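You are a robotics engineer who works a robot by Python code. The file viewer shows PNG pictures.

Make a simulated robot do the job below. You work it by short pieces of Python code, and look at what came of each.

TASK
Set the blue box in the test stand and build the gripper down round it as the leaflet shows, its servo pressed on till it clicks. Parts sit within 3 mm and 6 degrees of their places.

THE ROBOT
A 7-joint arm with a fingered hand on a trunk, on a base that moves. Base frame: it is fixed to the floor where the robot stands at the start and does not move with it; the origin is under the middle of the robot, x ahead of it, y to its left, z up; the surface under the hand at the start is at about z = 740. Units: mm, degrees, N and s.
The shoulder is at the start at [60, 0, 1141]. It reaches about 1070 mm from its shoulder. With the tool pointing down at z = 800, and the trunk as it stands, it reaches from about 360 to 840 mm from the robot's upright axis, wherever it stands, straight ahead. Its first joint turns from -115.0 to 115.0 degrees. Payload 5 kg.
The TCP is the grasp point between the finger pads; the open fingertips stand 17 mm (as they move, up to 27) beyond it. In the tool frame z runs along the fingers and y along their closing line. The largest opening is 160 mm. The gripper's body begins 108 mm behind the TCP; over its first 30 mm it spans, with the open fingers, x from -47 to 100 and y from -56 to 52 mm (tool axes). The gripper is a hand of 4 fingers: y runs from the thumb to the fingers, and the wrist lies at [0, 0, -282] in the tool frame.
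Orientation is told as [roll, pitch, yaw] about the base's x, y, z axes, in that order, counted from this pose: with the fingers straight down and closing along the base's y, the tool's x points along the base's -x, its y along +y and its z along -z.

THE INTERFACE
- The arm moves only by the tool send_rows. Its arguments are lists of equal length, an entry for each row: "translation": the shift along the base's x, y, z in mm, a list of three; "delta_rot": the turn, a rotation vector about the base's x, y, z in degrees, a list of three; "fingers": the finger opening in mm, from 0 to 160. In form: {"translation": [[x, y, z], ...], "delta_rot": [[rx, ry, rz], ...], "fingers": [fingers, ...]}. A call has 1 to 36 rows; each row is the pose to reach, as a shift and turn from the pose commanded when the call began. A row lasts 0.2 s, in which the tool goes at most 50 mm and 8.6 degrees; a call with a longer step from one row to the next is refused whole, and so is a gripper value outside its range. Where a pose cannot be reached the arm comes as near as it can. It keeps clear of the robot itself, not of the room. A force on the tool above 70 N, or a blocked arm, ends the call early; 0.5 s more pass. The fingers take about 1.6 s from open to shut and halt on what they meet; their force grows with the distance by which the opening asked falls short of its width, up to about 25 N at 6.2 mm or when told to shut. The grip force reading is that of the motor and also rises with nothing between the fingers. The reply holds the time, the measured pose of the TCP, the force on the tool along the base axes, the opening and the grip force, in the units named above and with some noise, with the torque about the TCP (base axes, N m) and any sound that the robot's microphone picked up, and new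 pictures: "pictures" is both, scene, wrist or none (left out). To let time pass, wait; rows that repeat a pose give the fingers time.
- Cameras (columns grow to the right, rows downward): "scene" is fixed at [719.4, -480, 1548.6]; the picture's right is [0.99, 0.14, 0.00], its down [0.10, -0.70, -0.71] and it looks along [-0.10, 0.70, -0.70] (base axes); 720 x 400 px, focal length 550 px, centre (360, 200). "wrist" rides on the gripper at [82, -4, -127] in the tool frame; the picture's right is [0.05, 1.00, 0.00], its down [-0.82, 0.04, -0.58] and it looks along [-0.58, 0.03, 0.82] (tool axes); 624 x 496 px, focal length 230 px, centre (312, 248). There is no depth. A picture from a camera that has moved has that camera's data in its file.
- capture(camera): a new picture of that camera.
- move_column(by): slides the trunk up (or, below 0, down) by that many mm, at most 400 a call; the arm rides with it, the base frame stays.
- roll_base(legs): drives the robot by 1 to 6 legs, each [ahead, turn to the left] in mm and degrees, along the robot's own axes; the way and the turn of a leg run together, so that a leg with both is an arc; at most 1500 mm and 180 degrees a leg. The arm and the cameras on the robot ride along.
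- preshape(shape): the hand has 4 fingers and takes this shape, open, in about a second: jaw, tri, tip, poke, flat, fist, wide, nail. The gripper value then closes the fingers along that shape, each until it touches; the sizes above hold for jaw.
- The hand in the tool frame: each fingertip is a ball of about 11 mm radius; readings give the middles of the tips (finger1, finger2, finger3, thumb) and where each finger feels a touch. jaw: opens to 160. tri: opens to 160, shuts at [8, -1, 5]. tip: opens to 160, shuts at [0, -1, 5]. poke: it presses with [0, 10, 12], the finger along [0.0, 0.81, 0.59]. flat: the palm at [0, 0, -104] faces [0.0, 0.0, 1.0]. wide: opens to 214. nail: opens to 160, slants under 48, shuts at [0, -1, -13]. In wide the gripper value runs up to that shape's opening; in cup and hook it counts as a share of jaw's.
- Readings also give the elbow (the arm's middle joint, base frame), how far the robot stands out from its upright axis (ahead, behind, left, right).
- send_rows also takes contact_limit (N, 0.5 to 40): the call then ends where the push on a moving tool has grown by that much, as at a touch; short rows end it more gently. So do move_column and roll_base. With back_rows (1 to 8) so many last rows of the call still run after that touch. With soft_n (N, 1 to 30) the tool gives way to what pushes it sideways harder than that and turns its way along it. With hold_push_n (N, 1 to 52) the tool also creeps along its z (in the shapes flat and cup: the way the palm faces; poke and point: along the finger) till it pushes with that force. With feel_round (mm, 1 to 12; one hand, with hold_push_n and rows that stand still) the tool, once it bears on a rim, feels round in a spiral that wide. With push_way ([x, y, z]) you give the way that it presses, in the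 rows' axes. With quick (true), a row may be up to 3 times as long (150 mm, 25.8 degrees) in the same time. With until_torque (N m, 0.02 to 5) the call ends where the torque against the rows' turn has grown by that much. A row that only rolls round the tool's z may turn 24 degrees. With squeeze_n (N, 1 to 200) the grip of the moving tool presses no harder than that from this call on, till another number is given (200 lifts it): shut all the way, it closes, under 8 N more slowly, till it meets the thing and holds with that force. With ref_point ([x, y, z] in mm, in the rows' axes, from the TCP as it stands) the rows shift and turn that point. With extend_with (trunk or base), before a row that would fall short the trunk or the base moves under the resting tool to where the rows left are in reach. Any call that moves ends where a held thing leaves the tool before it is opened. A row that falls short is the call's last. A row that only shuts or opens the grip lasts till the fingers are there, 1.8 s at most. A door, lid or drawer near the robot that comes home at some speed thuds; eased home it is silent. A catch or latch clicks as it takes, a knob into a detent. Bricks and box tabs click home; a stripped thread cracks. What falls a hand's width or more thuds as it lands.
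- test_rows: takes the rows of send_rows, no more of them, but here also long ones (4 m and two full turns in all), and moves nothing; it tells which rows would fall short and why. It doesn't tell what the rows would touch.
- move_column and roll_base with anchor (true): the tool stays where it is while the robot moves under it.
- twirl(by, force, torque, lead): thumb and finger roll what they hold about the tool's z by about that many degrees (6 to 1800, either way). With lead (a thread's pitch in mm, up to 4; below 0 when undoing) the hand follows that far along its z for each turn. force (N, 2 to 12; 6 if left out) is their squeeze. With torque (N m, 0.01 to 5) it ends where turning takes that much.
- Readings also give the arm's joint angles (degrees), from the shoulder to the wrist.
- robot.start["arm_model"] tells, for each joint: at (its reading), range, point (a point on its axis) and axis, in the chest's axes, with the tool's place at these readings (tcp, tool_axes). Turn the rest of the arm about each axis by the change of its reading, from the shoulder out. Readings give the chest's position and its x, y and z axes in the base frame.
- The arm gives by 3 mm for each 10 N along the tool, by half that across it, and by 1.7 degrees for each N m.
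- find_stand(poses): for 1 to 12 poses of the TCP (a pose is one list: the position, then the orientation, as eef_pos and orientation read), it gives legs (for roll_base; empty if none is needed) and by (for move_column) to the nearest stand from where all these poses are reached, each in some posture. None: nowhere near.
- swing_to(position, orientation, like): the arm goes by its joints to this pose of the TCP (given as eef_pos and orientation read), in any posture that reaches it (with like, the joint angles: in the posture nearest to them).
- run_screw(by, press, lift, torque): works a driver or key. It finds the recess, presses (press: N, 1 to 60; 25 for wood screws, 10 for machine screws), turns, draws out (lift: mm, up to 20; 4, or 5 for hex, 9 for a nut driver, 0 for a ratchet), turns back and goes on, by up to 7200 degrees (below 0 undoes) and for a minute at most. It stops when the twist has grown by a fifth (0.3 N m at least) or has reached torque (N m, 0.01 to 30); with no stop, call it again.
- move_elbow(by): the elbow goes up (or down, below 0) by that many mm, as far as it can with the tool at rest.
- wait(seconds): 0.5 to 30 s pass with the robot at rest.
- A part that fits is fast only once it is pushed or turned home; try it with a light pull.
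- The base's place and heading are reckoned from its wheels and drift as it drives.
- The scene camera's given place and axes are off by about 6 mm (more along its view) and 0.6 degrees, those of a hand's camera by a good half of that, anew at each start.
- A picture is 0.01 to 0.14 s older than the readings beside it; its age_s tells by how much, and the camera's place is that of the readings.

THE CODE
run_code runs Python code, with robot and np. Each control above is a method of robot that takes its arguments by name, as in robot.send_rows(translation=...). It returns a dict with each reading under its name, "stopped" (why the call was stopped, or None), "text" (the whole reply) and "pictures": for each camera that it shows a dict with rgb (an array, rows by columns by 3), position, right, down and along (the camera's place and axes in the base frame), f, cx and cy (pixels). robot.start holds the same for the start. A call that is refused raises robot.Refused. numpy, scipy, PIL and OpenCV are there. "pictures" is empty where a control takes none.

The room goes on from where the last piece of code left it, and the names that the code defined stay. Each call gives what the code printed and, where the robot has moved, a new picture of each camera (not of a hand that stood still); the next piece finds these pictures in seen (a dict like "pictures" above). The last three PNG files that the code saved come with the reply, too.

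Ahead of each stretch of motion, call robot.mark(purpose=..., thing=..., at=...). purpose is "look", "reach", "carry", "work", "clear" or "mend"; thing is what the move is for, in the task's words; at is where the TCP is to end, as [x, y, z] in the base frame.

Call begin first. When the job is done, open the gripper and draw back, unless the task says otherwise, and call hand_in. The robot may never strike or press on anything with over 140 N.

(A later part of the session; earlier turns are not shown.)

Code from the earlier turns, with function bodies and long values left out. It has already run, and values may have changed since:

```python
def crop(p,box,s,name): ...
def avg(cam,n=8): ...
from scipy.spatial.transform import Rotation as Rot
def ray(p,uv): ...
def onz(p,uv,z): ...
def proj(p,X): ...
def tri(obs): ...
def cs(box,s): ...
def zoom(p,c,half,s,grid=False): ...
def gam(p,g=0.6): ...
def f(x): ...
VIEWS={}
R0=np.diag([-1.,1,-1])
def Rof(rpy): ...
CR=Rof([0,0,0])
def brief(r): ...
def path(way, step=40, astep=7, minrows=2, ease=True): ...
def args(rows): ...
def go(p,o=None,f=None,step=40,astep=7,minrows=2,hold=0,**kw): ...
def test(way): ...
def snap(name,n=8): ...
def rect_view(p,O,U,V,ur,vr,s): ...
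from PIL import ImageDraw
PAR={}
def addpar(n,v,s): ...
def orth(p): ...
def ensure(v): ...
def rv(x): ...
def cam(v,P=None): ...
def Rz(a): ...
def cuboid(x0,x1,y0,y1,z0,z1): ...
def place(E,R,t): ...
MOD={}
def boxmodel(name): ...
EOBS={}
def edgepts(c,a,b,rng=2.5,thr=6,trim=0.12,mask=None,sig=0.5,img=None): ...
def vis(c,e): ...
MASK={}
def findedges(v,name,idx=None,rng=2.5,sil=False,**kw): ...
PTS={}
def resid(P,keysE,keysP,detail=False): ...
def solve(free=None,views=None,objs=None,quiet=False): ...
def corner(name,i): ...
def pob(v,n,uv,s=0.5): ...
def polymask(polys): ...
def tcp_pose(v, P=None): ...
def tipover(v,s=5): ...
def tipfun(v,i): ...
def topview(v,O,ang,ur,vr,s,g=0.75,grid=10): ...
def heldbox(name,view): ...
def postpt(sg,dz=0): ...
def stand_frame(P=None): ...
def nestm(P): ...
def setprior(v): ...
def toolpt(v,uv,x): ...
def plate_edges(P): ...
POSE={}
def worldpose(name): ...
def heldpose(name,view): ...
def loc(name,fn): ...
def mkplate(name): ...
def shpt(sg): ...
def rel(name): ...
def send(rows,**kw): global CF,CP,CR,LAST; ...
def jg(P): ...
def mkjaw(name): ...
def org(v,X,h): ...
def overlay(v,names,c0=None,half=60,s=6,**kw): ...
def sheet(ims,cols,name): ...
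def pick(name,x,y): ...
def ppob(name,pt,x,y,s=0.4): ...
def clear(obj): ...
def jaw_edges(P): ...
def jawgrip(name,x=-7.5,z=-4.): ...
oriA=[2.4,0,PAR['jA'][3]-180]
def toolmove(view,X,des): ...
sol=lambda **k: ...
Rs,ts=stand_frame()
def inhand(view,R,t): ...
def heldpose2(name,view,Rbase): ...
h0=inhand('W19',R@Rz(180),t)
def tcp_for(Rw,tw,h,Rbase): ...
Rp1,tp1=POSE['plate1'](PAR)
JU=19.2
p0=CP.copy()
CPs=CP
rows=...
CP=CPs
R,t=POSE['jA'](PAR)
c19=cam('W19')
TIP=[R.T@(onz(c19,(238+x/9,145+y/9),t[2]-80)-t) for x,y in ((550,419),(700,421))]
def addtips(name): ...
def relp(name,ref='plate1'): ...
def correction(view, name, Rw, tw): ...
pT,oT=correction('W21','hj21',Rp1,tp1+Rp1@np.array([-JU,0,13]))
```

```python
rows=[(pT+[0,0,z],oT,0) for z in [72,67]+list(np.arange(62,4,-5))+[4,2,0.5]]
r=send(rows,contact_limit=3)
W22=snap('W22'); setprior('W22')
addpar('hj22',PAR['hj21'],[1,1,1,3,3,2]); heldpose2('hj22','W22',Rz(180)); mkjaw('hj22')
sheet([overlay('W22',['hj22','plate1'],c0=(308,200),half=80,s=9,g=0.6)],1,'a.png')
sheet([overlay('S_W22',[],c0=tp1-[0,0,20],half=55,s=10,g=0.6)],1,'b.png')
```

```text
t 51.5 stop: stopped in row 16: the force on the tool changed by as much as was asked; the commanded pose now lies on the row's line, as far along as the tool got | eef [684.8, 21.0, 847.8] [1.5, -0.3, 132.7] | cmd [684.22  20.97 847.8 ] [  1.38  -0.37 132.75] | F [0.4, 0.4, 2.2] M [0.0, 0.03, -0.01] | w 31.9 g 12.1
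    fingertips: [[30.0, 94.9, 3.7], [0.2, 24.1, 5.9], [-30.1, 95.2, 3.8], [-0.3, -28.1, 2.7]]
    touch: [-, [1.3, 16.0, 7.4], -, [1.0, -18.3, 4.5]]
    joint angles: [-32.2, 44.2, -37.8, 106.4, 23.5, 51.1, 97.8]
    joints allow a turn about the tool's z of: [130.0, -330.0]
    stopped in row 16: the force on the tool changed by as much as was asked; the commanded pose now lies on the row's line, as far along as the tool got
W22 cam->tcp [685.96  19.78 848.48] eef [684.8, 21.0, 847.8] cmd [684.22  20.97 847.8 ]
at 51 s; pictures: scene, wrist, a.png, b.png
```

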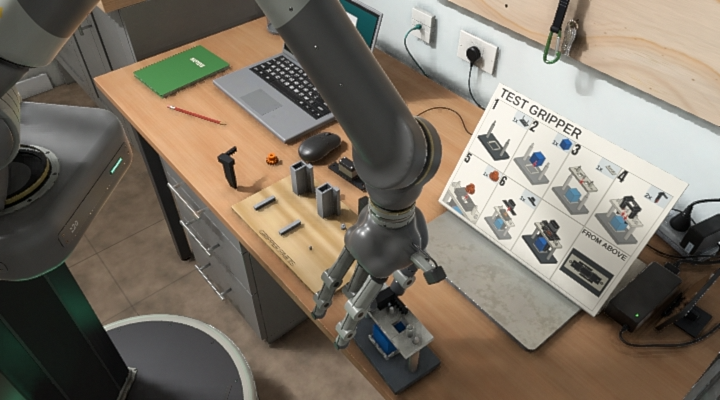

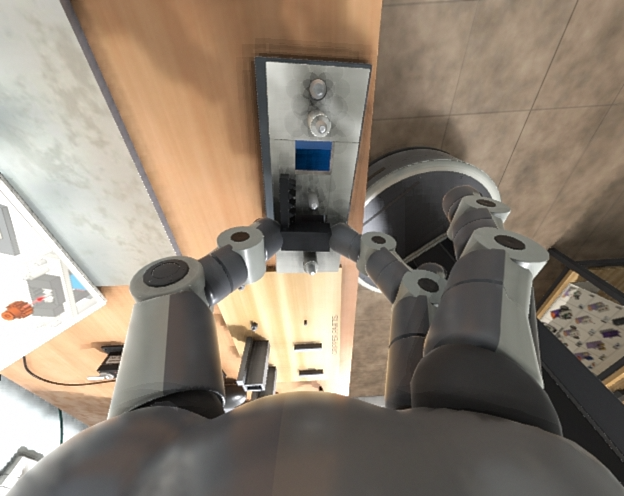

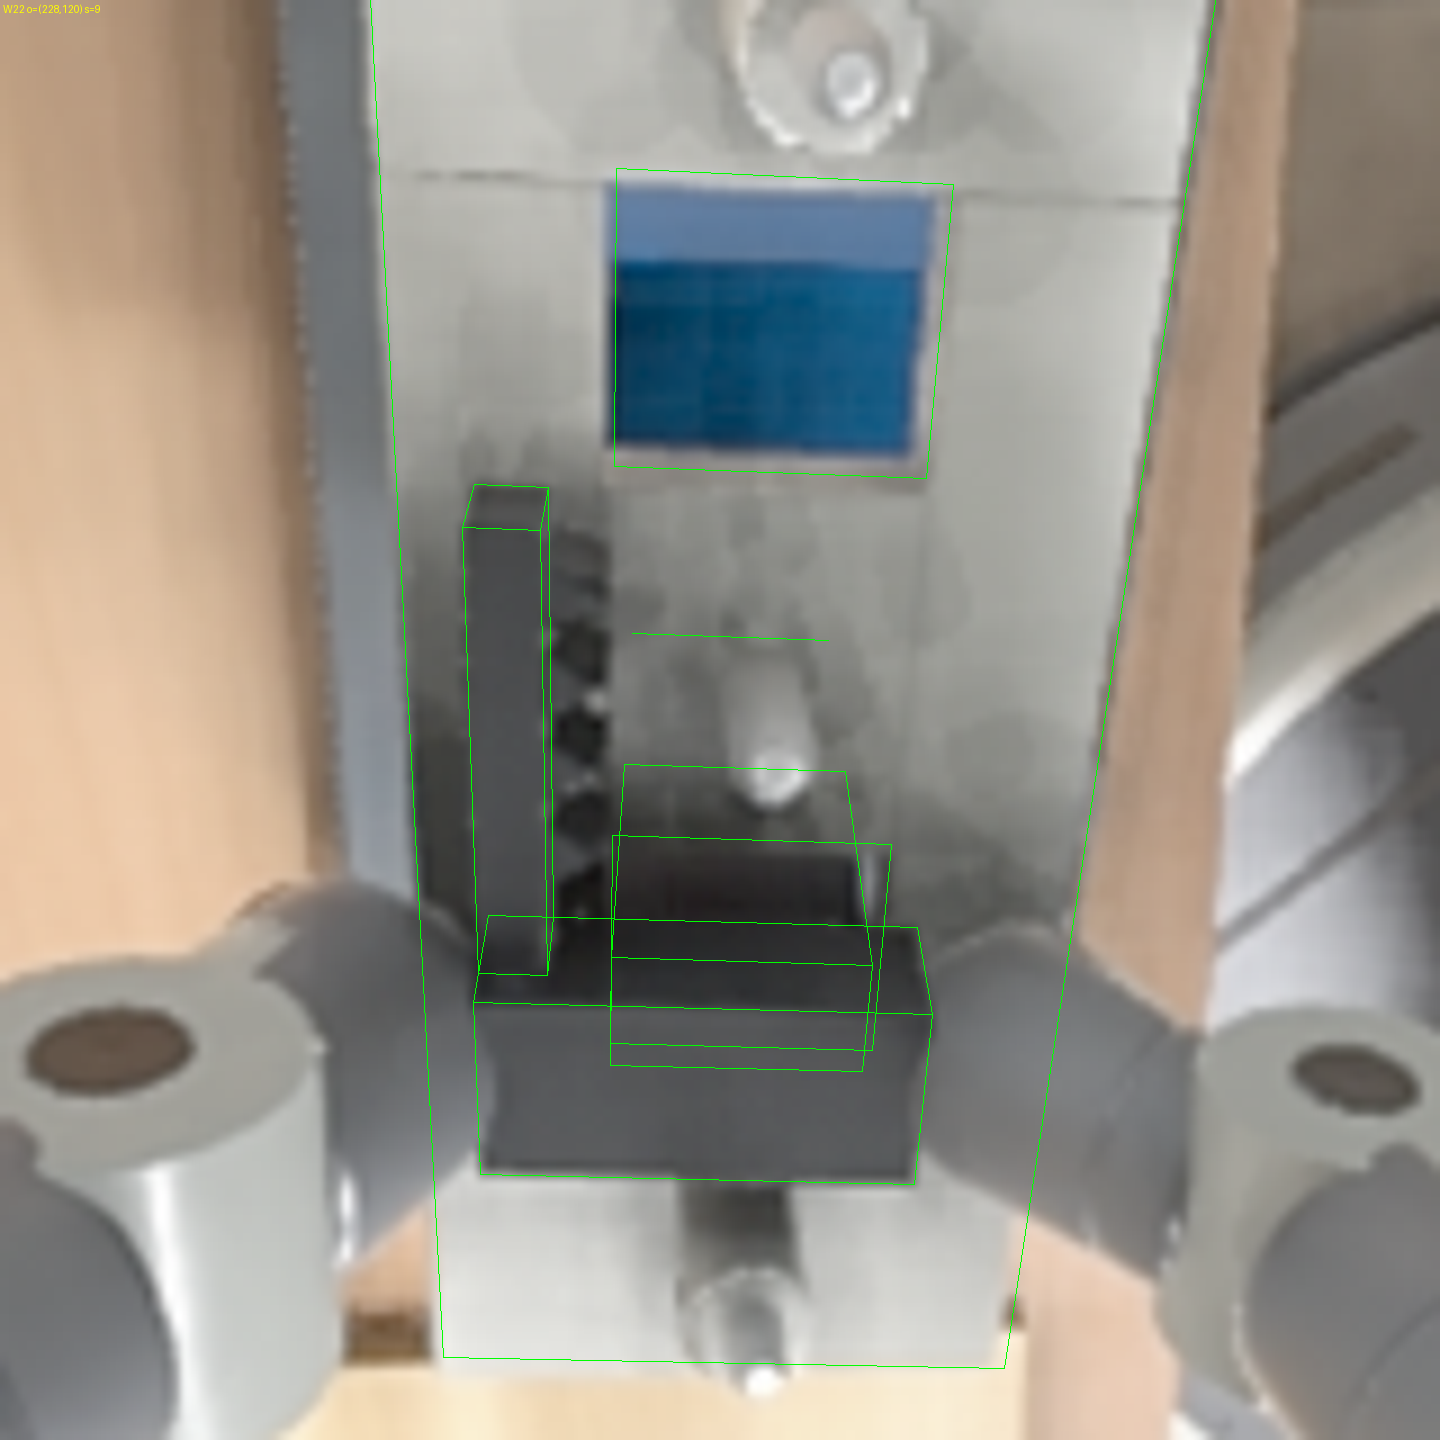

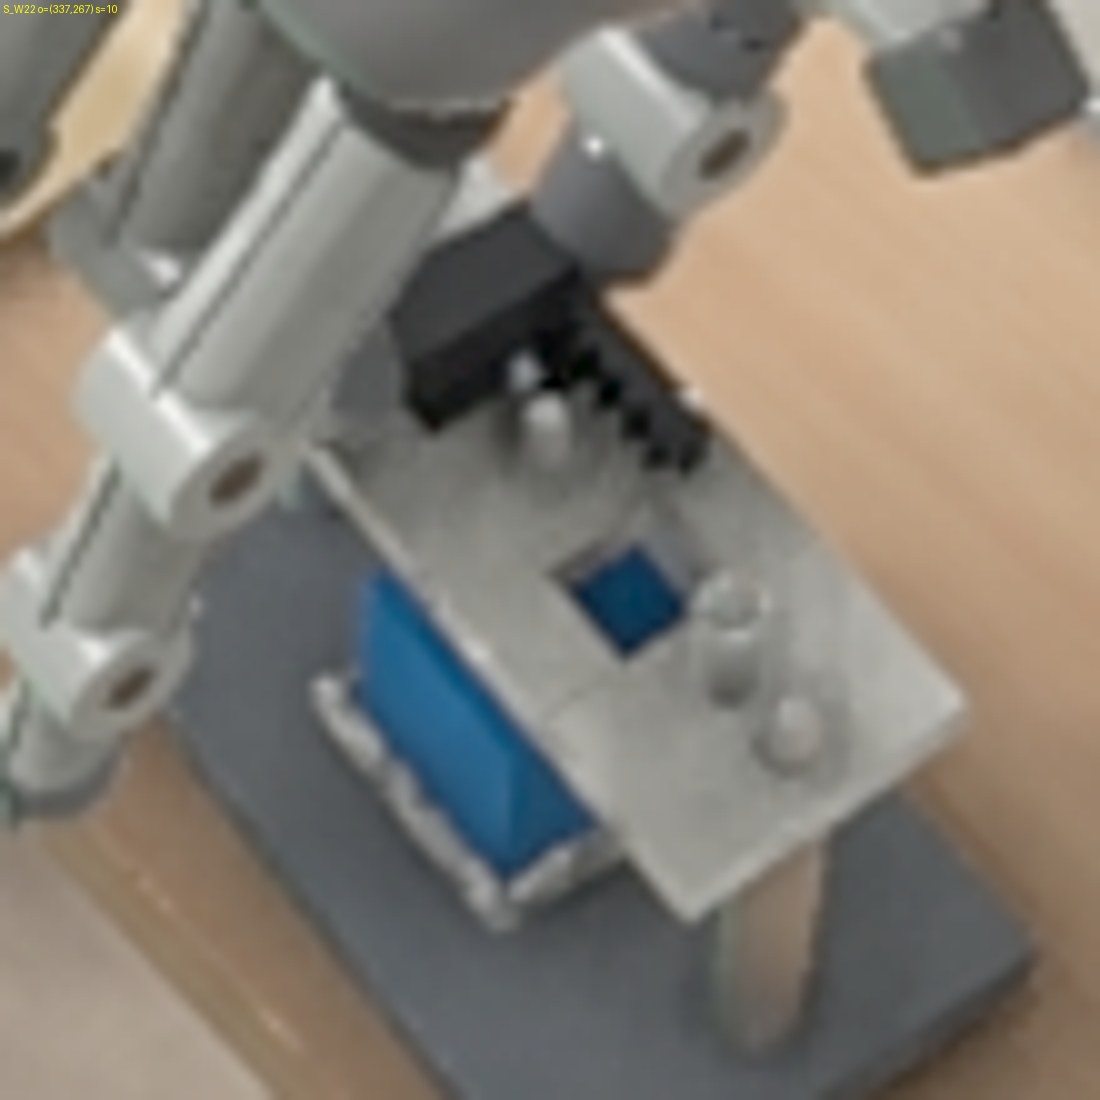

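```python
p0=CP.copy()
robot.mark(purpose="clear",thing="first jaw",at=(p0+[0,0,50]).tolist())
r=send([(p0+[0,0,0.3],CR,44.)])
W23=snap('W23'); setprior('W23')
rows=path([(p0+[0,0,50],CR,52)],step=20); r=send(rows)
W24=snap('W24'); setprior('W24')
addpar('j1',np.r_[tp1+Rp1@np.array([-JU,0,13]),PAR['plate1'][3]],[3,3,3,3]); worldpose('j1'); mkjaw('j1')
sheet([overlay(v,['j1','plate1'],c0=PAR['j1'][:3]+Rp1@np.array([15,0,0]),half=60,s=8,g=0.6) for v in('W23','W24')],2,'a.png')
```

```text
t 53.0 stop: None | eef [684.8, 21.1, 848.0] [1.5, -0.3, 132.8] | cmd [684.22  20.97 848.1 ] [  1.38  -0.37 132.75] | F [0.0, -0.1, -0.8] M [-0.05, 0.0, -0.01] | w 45.3 g 0.0
    fingertips: [[30.4, 120.5, -12.1], [0.6, 32.6, 6.0], [-29.4, 123.7, -15.3], [0.1, -34.3, 3.9]]
    joint angles: [-32.2, 44.2, -37.8, 106.5, 23.5, 51.1, 97.8]
    joints allow a turn about the tool's z of: [130.0, -330.0]
W23 cam->tcp [685.86  19.68 848.68] eef [684.8, 21.1, 848.0] cmd [684.22  20.97 848.1 ]
t 54.2 stop: None | eef [684.7, 21.5, 898.0] [1.5, -0.3, 132.8] | cmd [684.22  20.97 897.8 ] [  1.38  -0.37 132.75] | F [-0.4, 1.0, 0.6] M [-0.01, 0.01, 0.02] | w 52.3 g 0.1
    fingertips: [[29.3, 125.6, -15.4], [0.1, 36.1, 6.2], [-30.3, 124.1, -14.7], [-1.0, -37.7, 3.7]]
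    joint angles: [-35.0, 39.4, -41.3, 106.2, 17.8, 56.6, 99.1]
    joints allow a turn about the tool's z of: [140.0, -330.0]
W24 cam->tcp [685.86  21.08 899.38] eef [684.7, 21.5, 898.0] cmd [684.22  20.97 897.8 ]
at 54 s; pictures: scene, wrist, a.png
```

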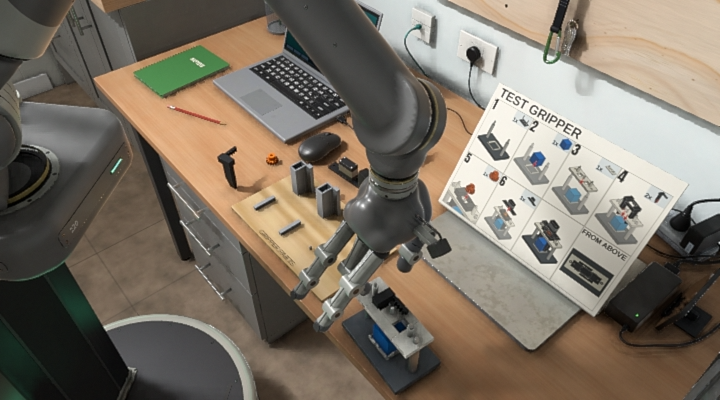

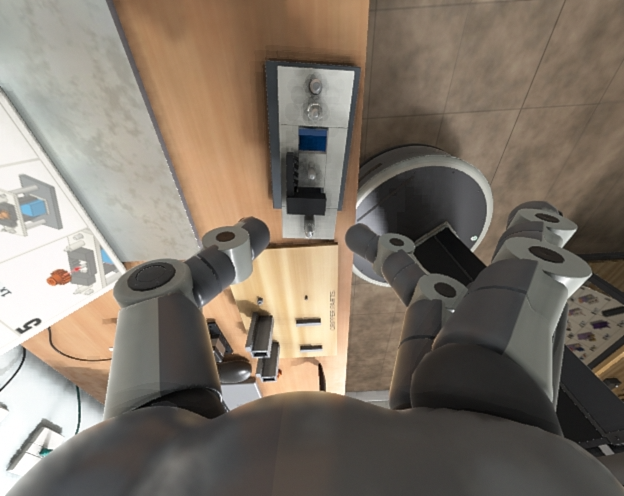

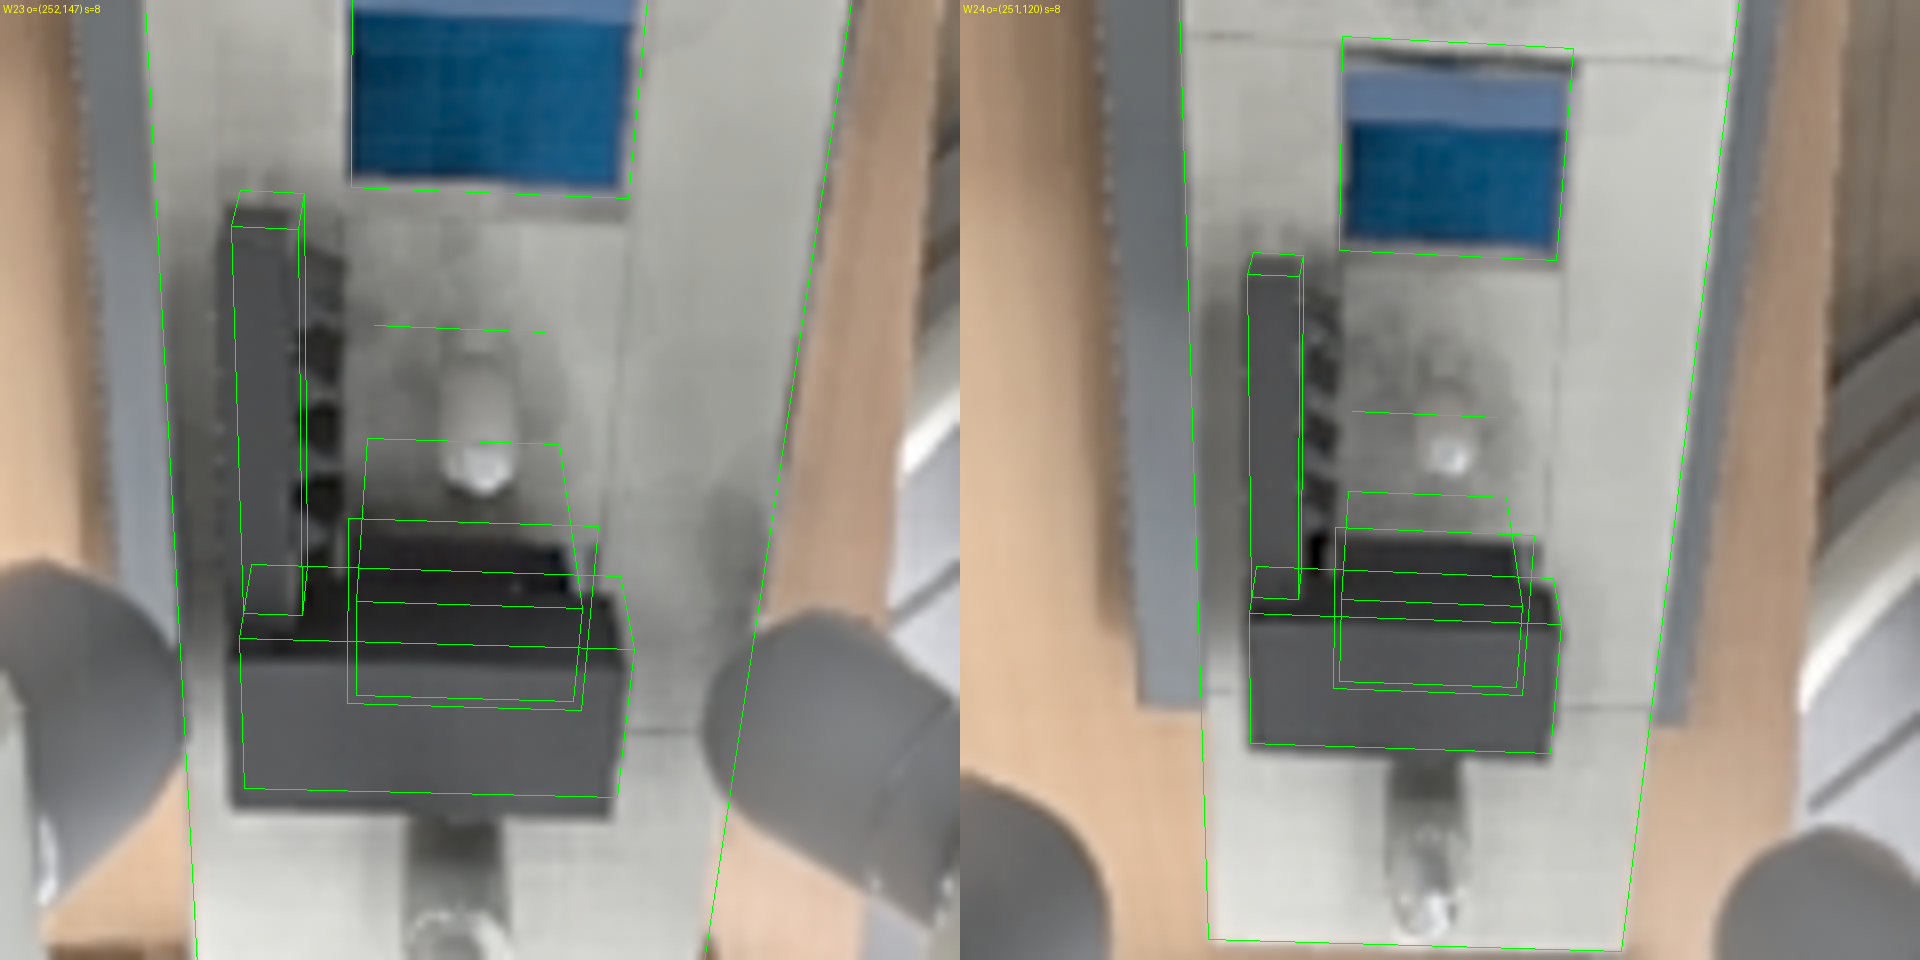

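```python
addpar('pp',[12,44,31,22],[4,2,4,4])  # axle top, stud u, stud top, stud shoulder
def plate_pts(name):
    PTS[name+'.ax']=loc(name,lambda P:[0,0,P['pp'][0]])
    for s,n in((-1,'m'),(1,'p')):
        PTS[name+'.st'+n]=loc(name,lambda P,s=s:[s*P['pp'][1],0,P['pp'][2]])
        PTS[name+'.sh'+n]=loc(name,lambda P,s=s:[s*P['pp'][1],0,P['pp'][3]])
        PTS[name+'.sb'+n]=loc(name,lambda P,s=s:[s*P['pp'][1],0,0])
    for i in range(20): PTS[f'{name}.{i}']=corner(name,i)
plate_pts('plate1'); plate_pts('plate0')
ex=lambda n:[PTS[f'{n}.{k}'](PAR) for k in('ax','stm','stp','shm','shp')]
def strip(v,c0,w,h,s,g=0.8,extra=(),names=()):
    c=cam(v); c0=proj(c,c0) if len(c0)==3 else c0
    half=max(w,h); im=overlay(v,list(names),c0=c0,half=half,s=s,g=g,extra=extra); vv,x0,y0,s=im.info['t']
    o=im.crop(((half-w)*s,(half-h)*s,(half+w)*s,(half+h)*s)); o.info['t']=(vv,x0+half-w,y0+half-h,s); ImageDraw.Draw(o).text((3,3),v,fill=(255,255,0)); return o
sheet([strip(v,c0,30,110,7,extra=ex('plate1')) for v,c0 in[('W17',(308,190)),('W23',(315,175)),('W24',(312,160)),('W21',(308,150))]],4,'a.png')
sheet([strip('S_W18',tp1+[0,0,10],45,45,14,g=1.3,extra=ex('plate1'))],1,'b.png')
```

```text
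at 54 s; pictures: a.png, b.png
```

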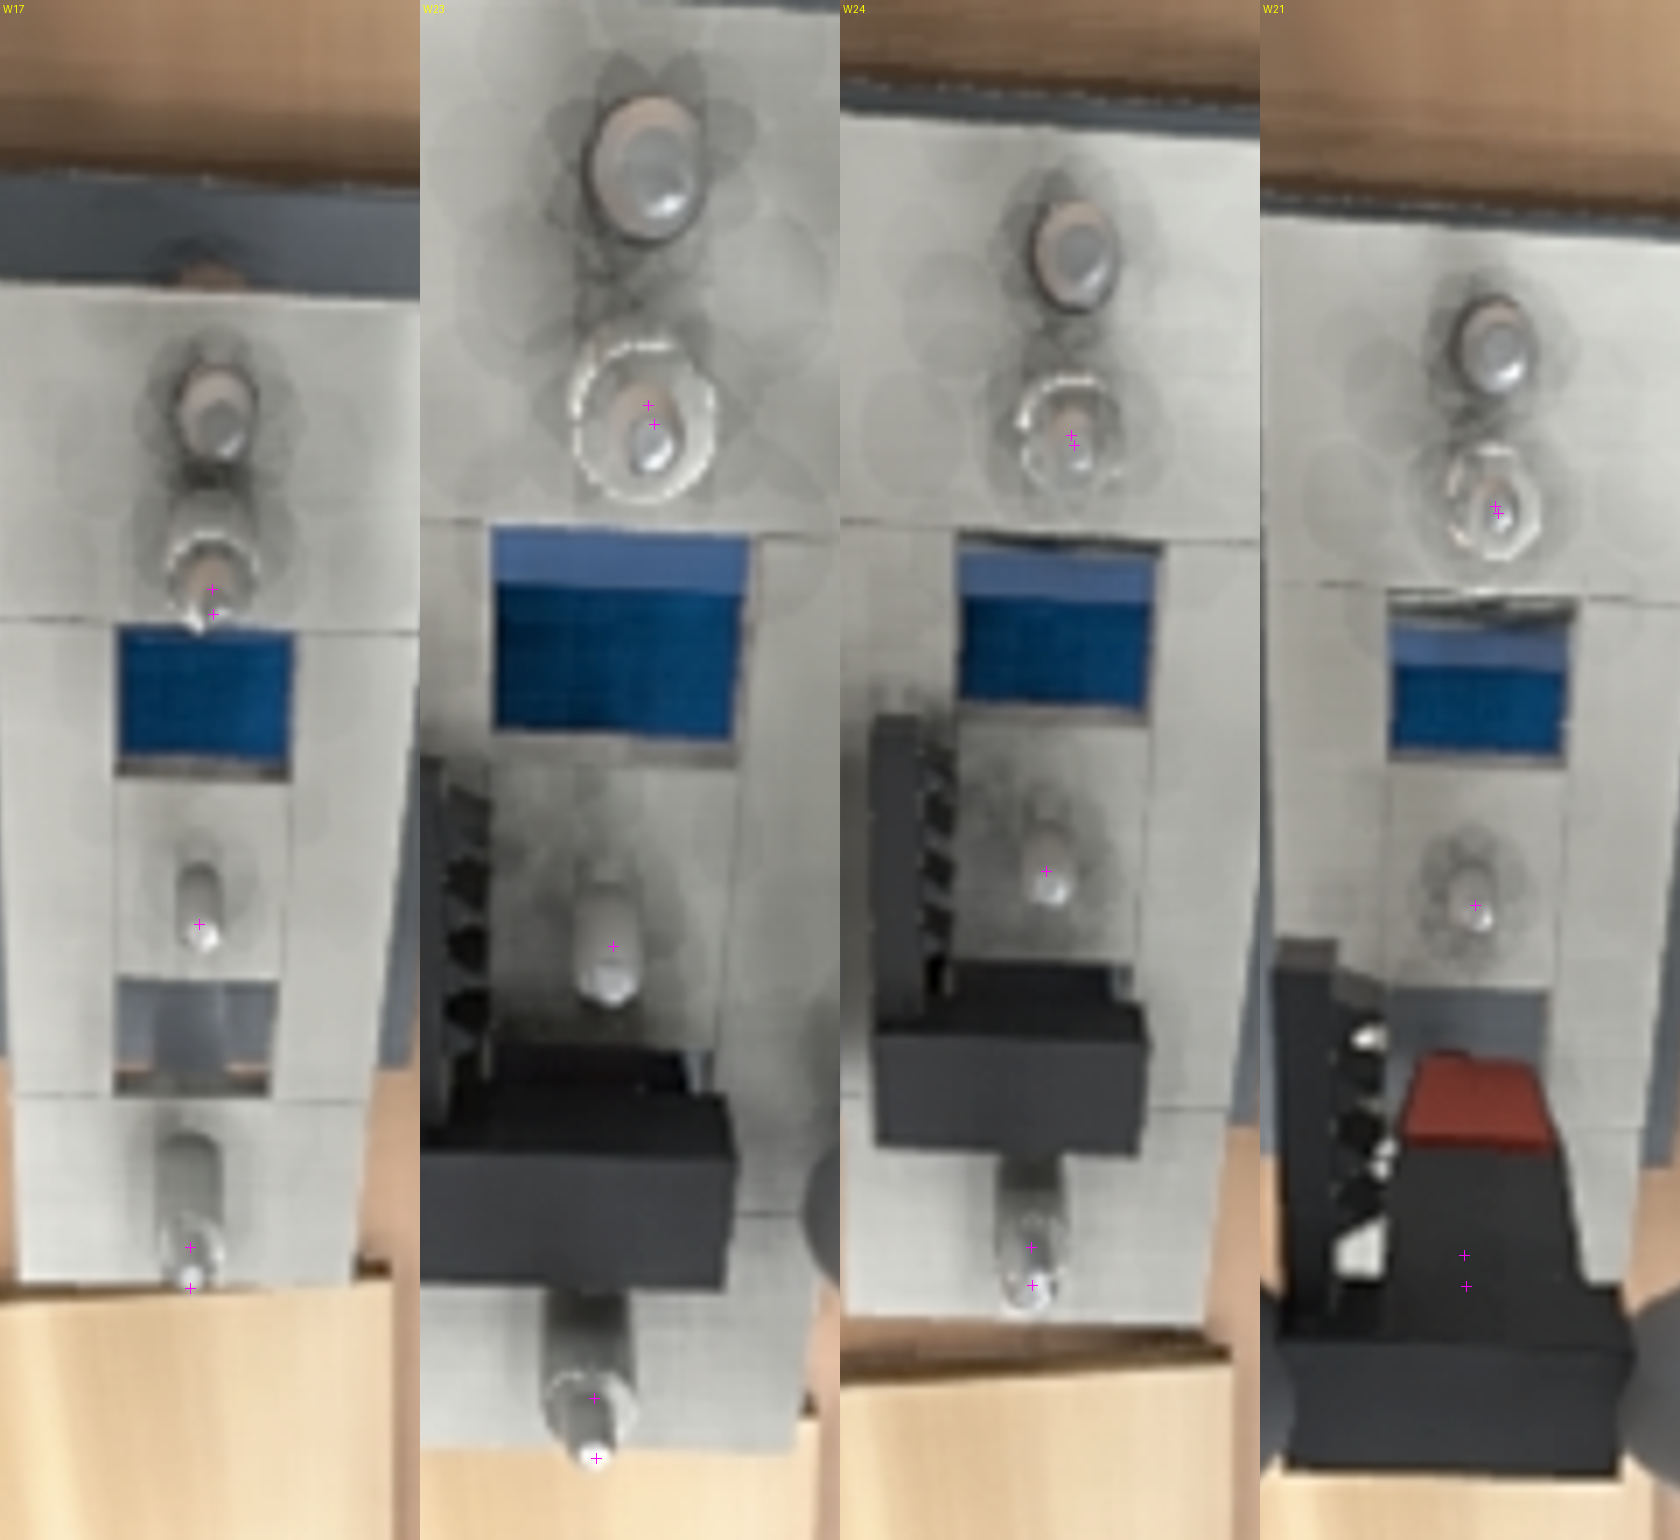

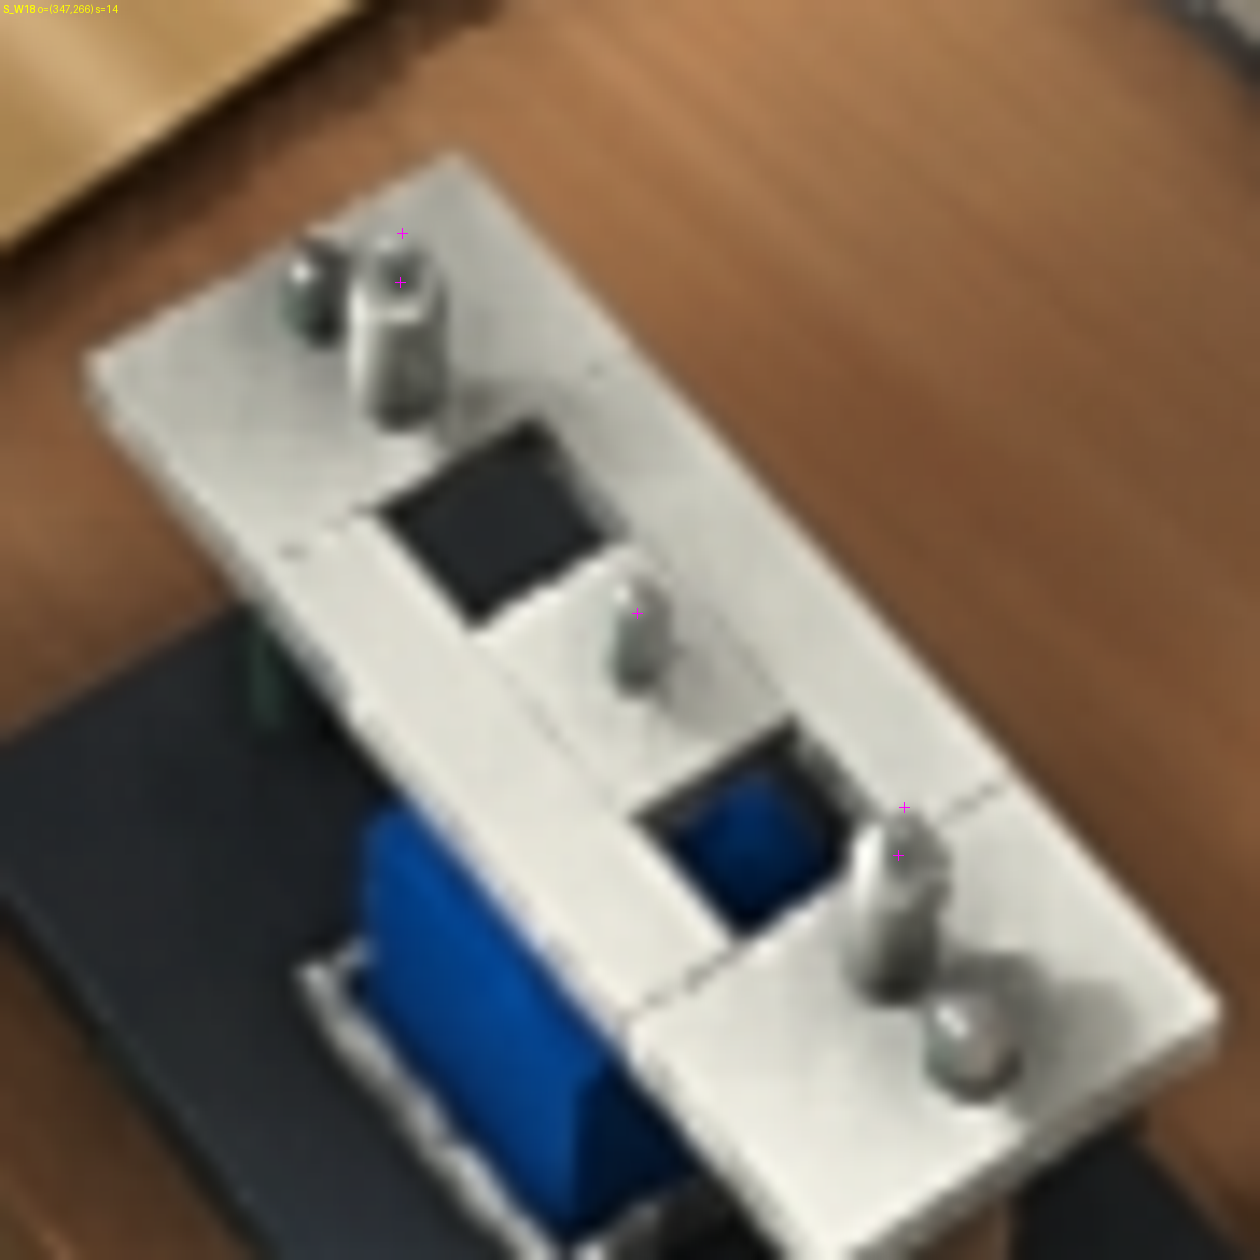

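```python
for k in [k for k in EOBS if k[1]=='hj21']: del EOBS[k]
clear('hj21')
for k in [('W21','plate1',19),('W21','plate1',17)]: EOBS.pop(k,None)
P1='plate1.'
for n,x,y,s in [('ax',203,936,.4),('stp',212,608,.5),('shp',212,583,.4),('stm',190,1274,.4),('shm',191,1245,.6),
  ('ax',610,982,.4),('stp',652,446,.3),('shp',645,421,.3),('stm',595,1455,.4),('shm',590,1405,.4),('18',490,523,.4),('17',765,537,.4),('16',737,768,.4),('19',490,757,.6),
  ('ax',1050,886,.4),('stp',1078,456,.4),('shp',1073,436,.4),('stm',1033,1293,.5),('18',954,530,.4),('17',1167,543,.4),('16',1148,727,.4),('13',1135,966,.4),
  ('ax',1478,912,.4),('stp',1498,514,.4),('shp',1494,502,.4),('18',1386,589,.4),('17',1579,598,.4),('16',1566,768,.4),('13',1549,993,.4)]: ppob('a.png',P1+n,x,y,s)
for x,y in [(656,170),(1080,260),(1498,349)]: ppob('a.png','posts.2',x,y,0.35)
for n,x,y,s in [('ax',637,592,.6),('stm',398,245,.6),('shm',398,288,.5),('stp',905,822,.6),('shp',898,862,.6)]: ppob('b.png',P1+n,x,y,s)
sheet([overlay(v,[],c0=PAR['j1'][:3]+Rp1@np.array([15,0,0]),half=60,s=8,g=0.6) for v in('W23','W24')],2,'c.png')
for n,x,y in [(2,228,657),(1,630,668),(0,612,820),(3,230,809),(5,615,597),(30,232,205),(29,295,208),(2,1246,622),(1,1563,630),(0,1551,762),(3,1249,752),(5,1555,587),(30,1250,258),(29,1302,260)]: ppob('c.png',f'j1.{n}',x,y,0.35)
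for v in('W23','W24'):
    MASK[v]=polymask([[(230,215),(285,215),(285,300),(230,300)],[(335,215),(400,215),(400,300),(335,300)]]); findedges(v,'plate1',idx=[0,2],rng=2,thr=6)
solve(free=['plate1','pp','pg','j1','posts','v_W17','v_W21','v_W23','v_W24','jg'],quiet=True)
for n in ['plate1','pp','pg','j1','posts','v_W17','v_W21','v_W23','v_W24','jg']: print(n,PAR[n])
Rp1,tp1=POSE['plate1'](PAR); print(relp('j1'))
for v in('W21','W23','W24'): print(v,tcp_pose(v)[1]-VIEWS[v]['CP'])
sheet([overlay(v,['j1','plate1'],c0=PAR['j1'][:3]+Rp1@np.array([15,0,0]),half=60,s=8,g=0.6,extra=ex('plate1')) for v in('W23','W24')],2,'a.png')
```

```text
plate1 [701.07  -0.52 829.02 -47.31]
pp [15.38 44.1  28.64 20.42]
pg [137.2   52.42   8.    23.94  19.18  22.07  58.68]
j1 [688.97  13.25 843.97 -47.45]
posts [58.28 87.91 -0.51 -0.05]
v_W17 [-0.28 -0.61 -0.22  0.03 -0.06  0.  ]
v_W21 [-1.25 -0.66 -0.08 -0.05  0.   -0.01]
v_W23 [-0.63  0.16 -0.78 -0.11 -0.03  0.06]
v_W24 [-0.83 -0.12 -1.28 -0.03 -0.06 -0.07]
jg [ 15.22 -13.48  19.64  12.88   3.46  13.37  20.42  78.56  32.98  14.63   8.67   8.24  20.  ]
(array([-18.32,   0.45,  14.95]), array([ 0.  ,  0.  , -0.13]))
W21 [ 0.32 -0.36 -0.5 ]
W23 [ 1.15 -1.22 -0.31]
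W24 [ 1.13 -0.03  0.13]
at 54 s; pictures: c.png, a.png
```

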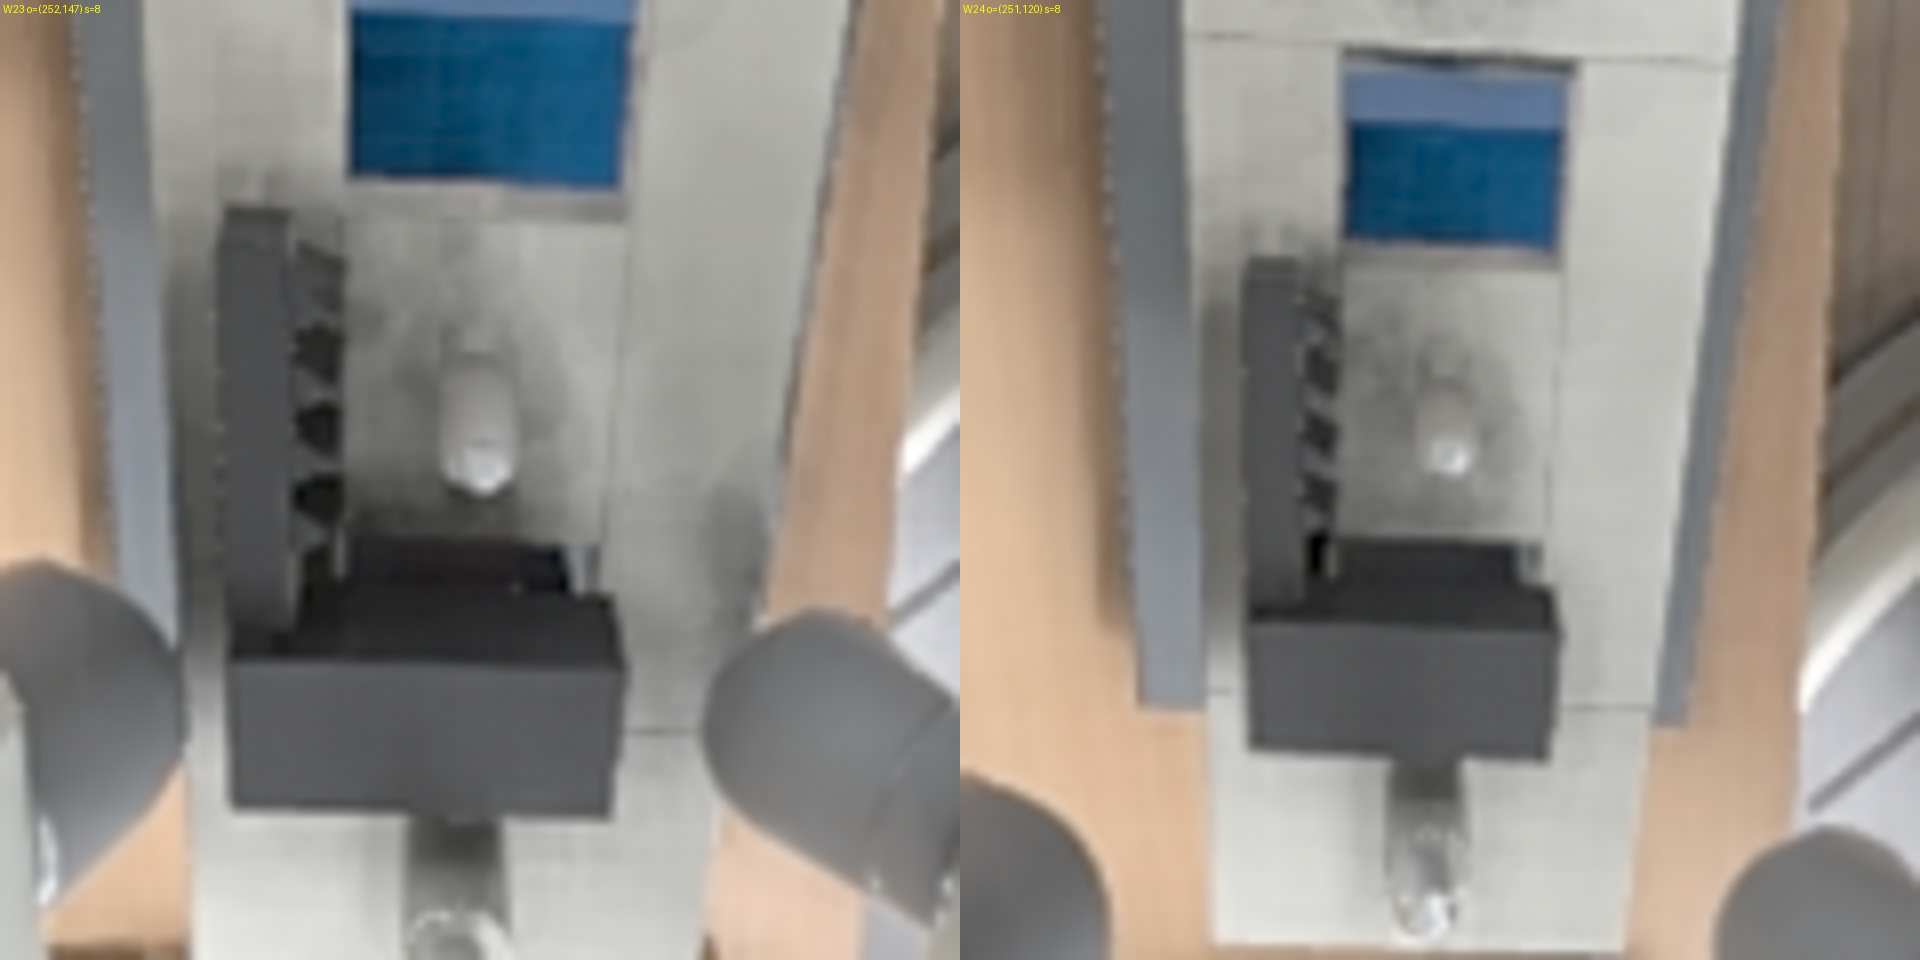

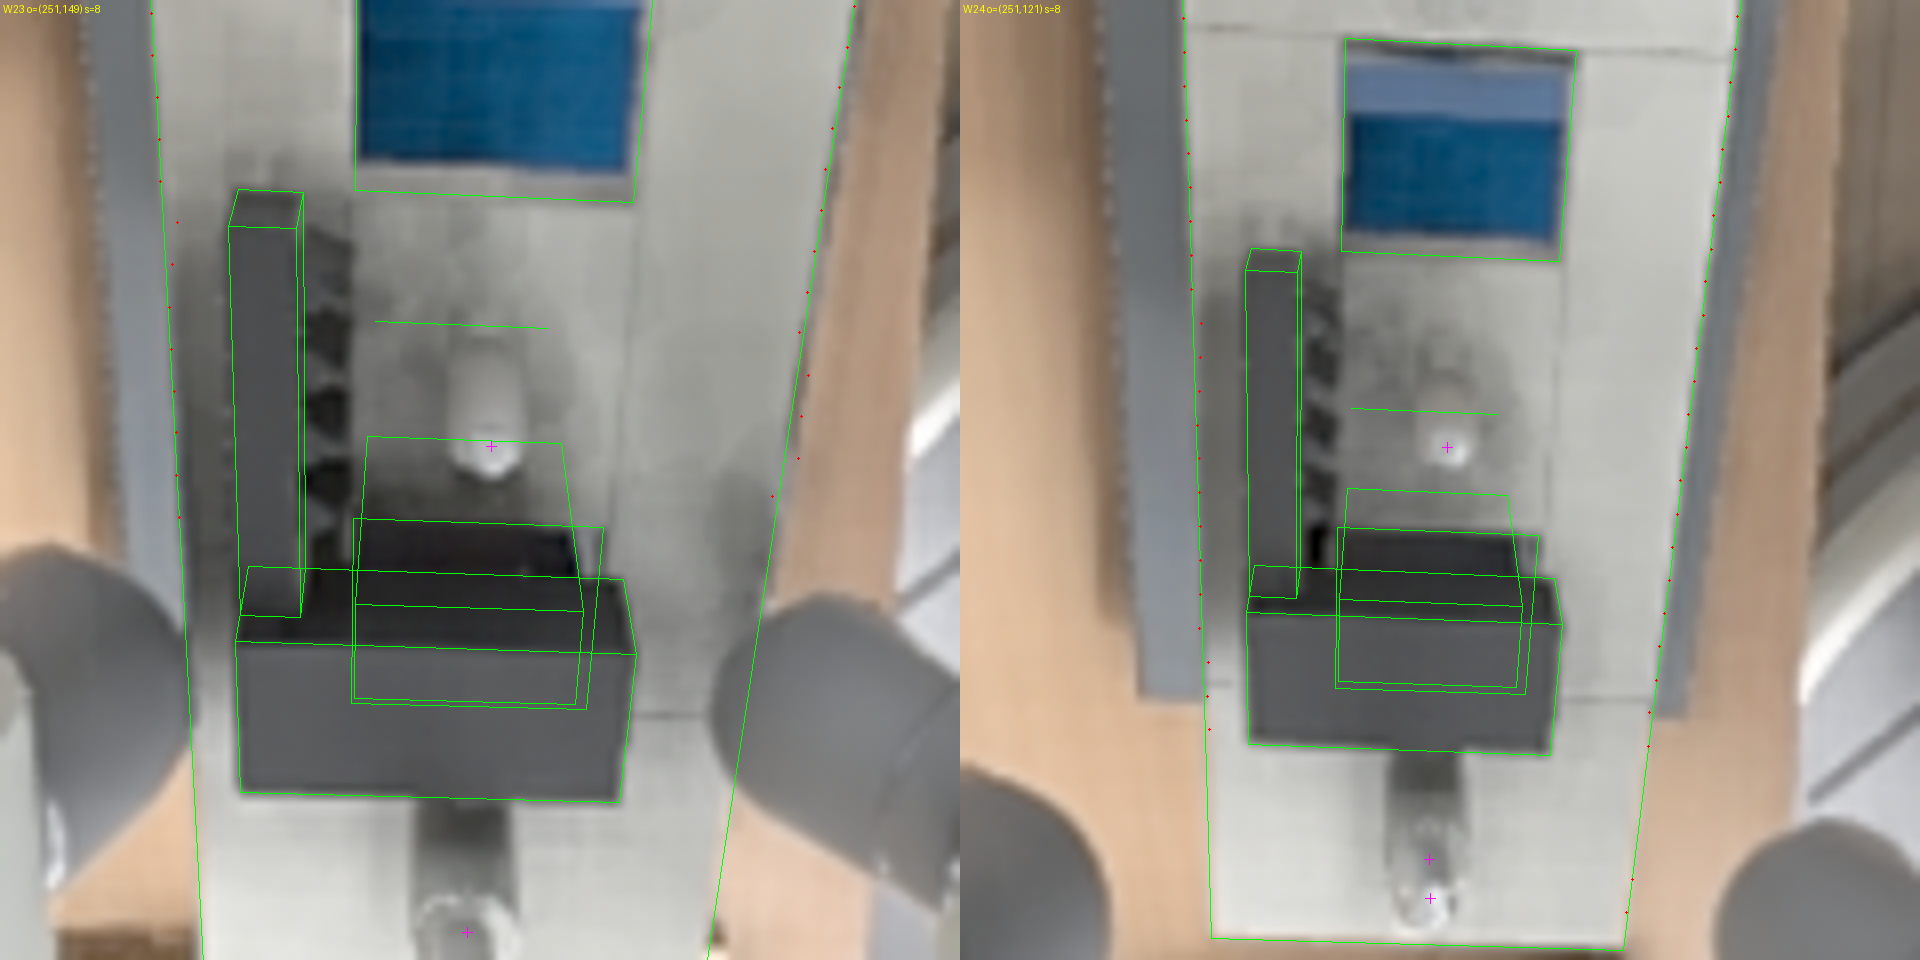

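```python
solve(free=['jB'],objs=['jB'],quiet=True)
pb=jawgrip('jB',x=-8); print(pb,PAR['jB'])
robot.mark(purpose="reach",thing="second jaw",at=(pb+[0,0,5]).tolist())
oriB=[2.4,0,PAR['jB'][3]-180]
rows=path([([600,100,915],[1.8,0,-200],54),([400,280,905],[2.4,0,-130],56),(pb+[0,0,55],oriB,56)],step=40,astep=7.5)
print(len(rows),robot.test_rows(**args(rows))['text'])
r=send(rows)
W25=snap('W25'); setprior('W25')
sheet([overlay('W25',['jB'],half=60,s=10,g=0.55)],1,'a.png')
sheet([overlay('S_W25',['j1'],c0=tp1-[0,0,10],half=55,s=11,g=0.6)],1,'b.png')
```

```text
[331.33 325.82 815.32] [337.8  331.44 819.32  62.02]
17 every row is in reach
fingertips at the last pose, as now bent (base frame): [[456.0, 294.0, 891.0], [364.0, 309.0, 866.0], [428.0, 241.0, 891.0], [298.0, 344.0, 865.0]]
t 58.0 stop: None | eef [330.2, 326.0, 870.4] [2.6, 0.0, -117.9] | cmd [331.33 325.82 870.32] [   2.4     0.   -117.98] | F [0.3, -0.2, -0.3] M [0.03, 0.02, -0.02] | w 55.9 g 0.1
    fingertips: [[29.3, 125.6, -15.4], [-0.3, 38.2, 6.6], [-30.3, 124.1, -14.7], [0.2, -39.3, 4.7]]
    joint angles: [-77.8, 20.0, -14.1, 135.7, -2.1, 28.8, 80.4]
    joints allow a turn about the tool's z of: [120.0, -300.0]
W25 cam->tcp [329.45 324.17 871.61] eef [330.2, 326.0, 870.4] cmd [331.33 325.82 870.32]
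at 58 s; pictures: scene, wrist, a.png, b.png
```

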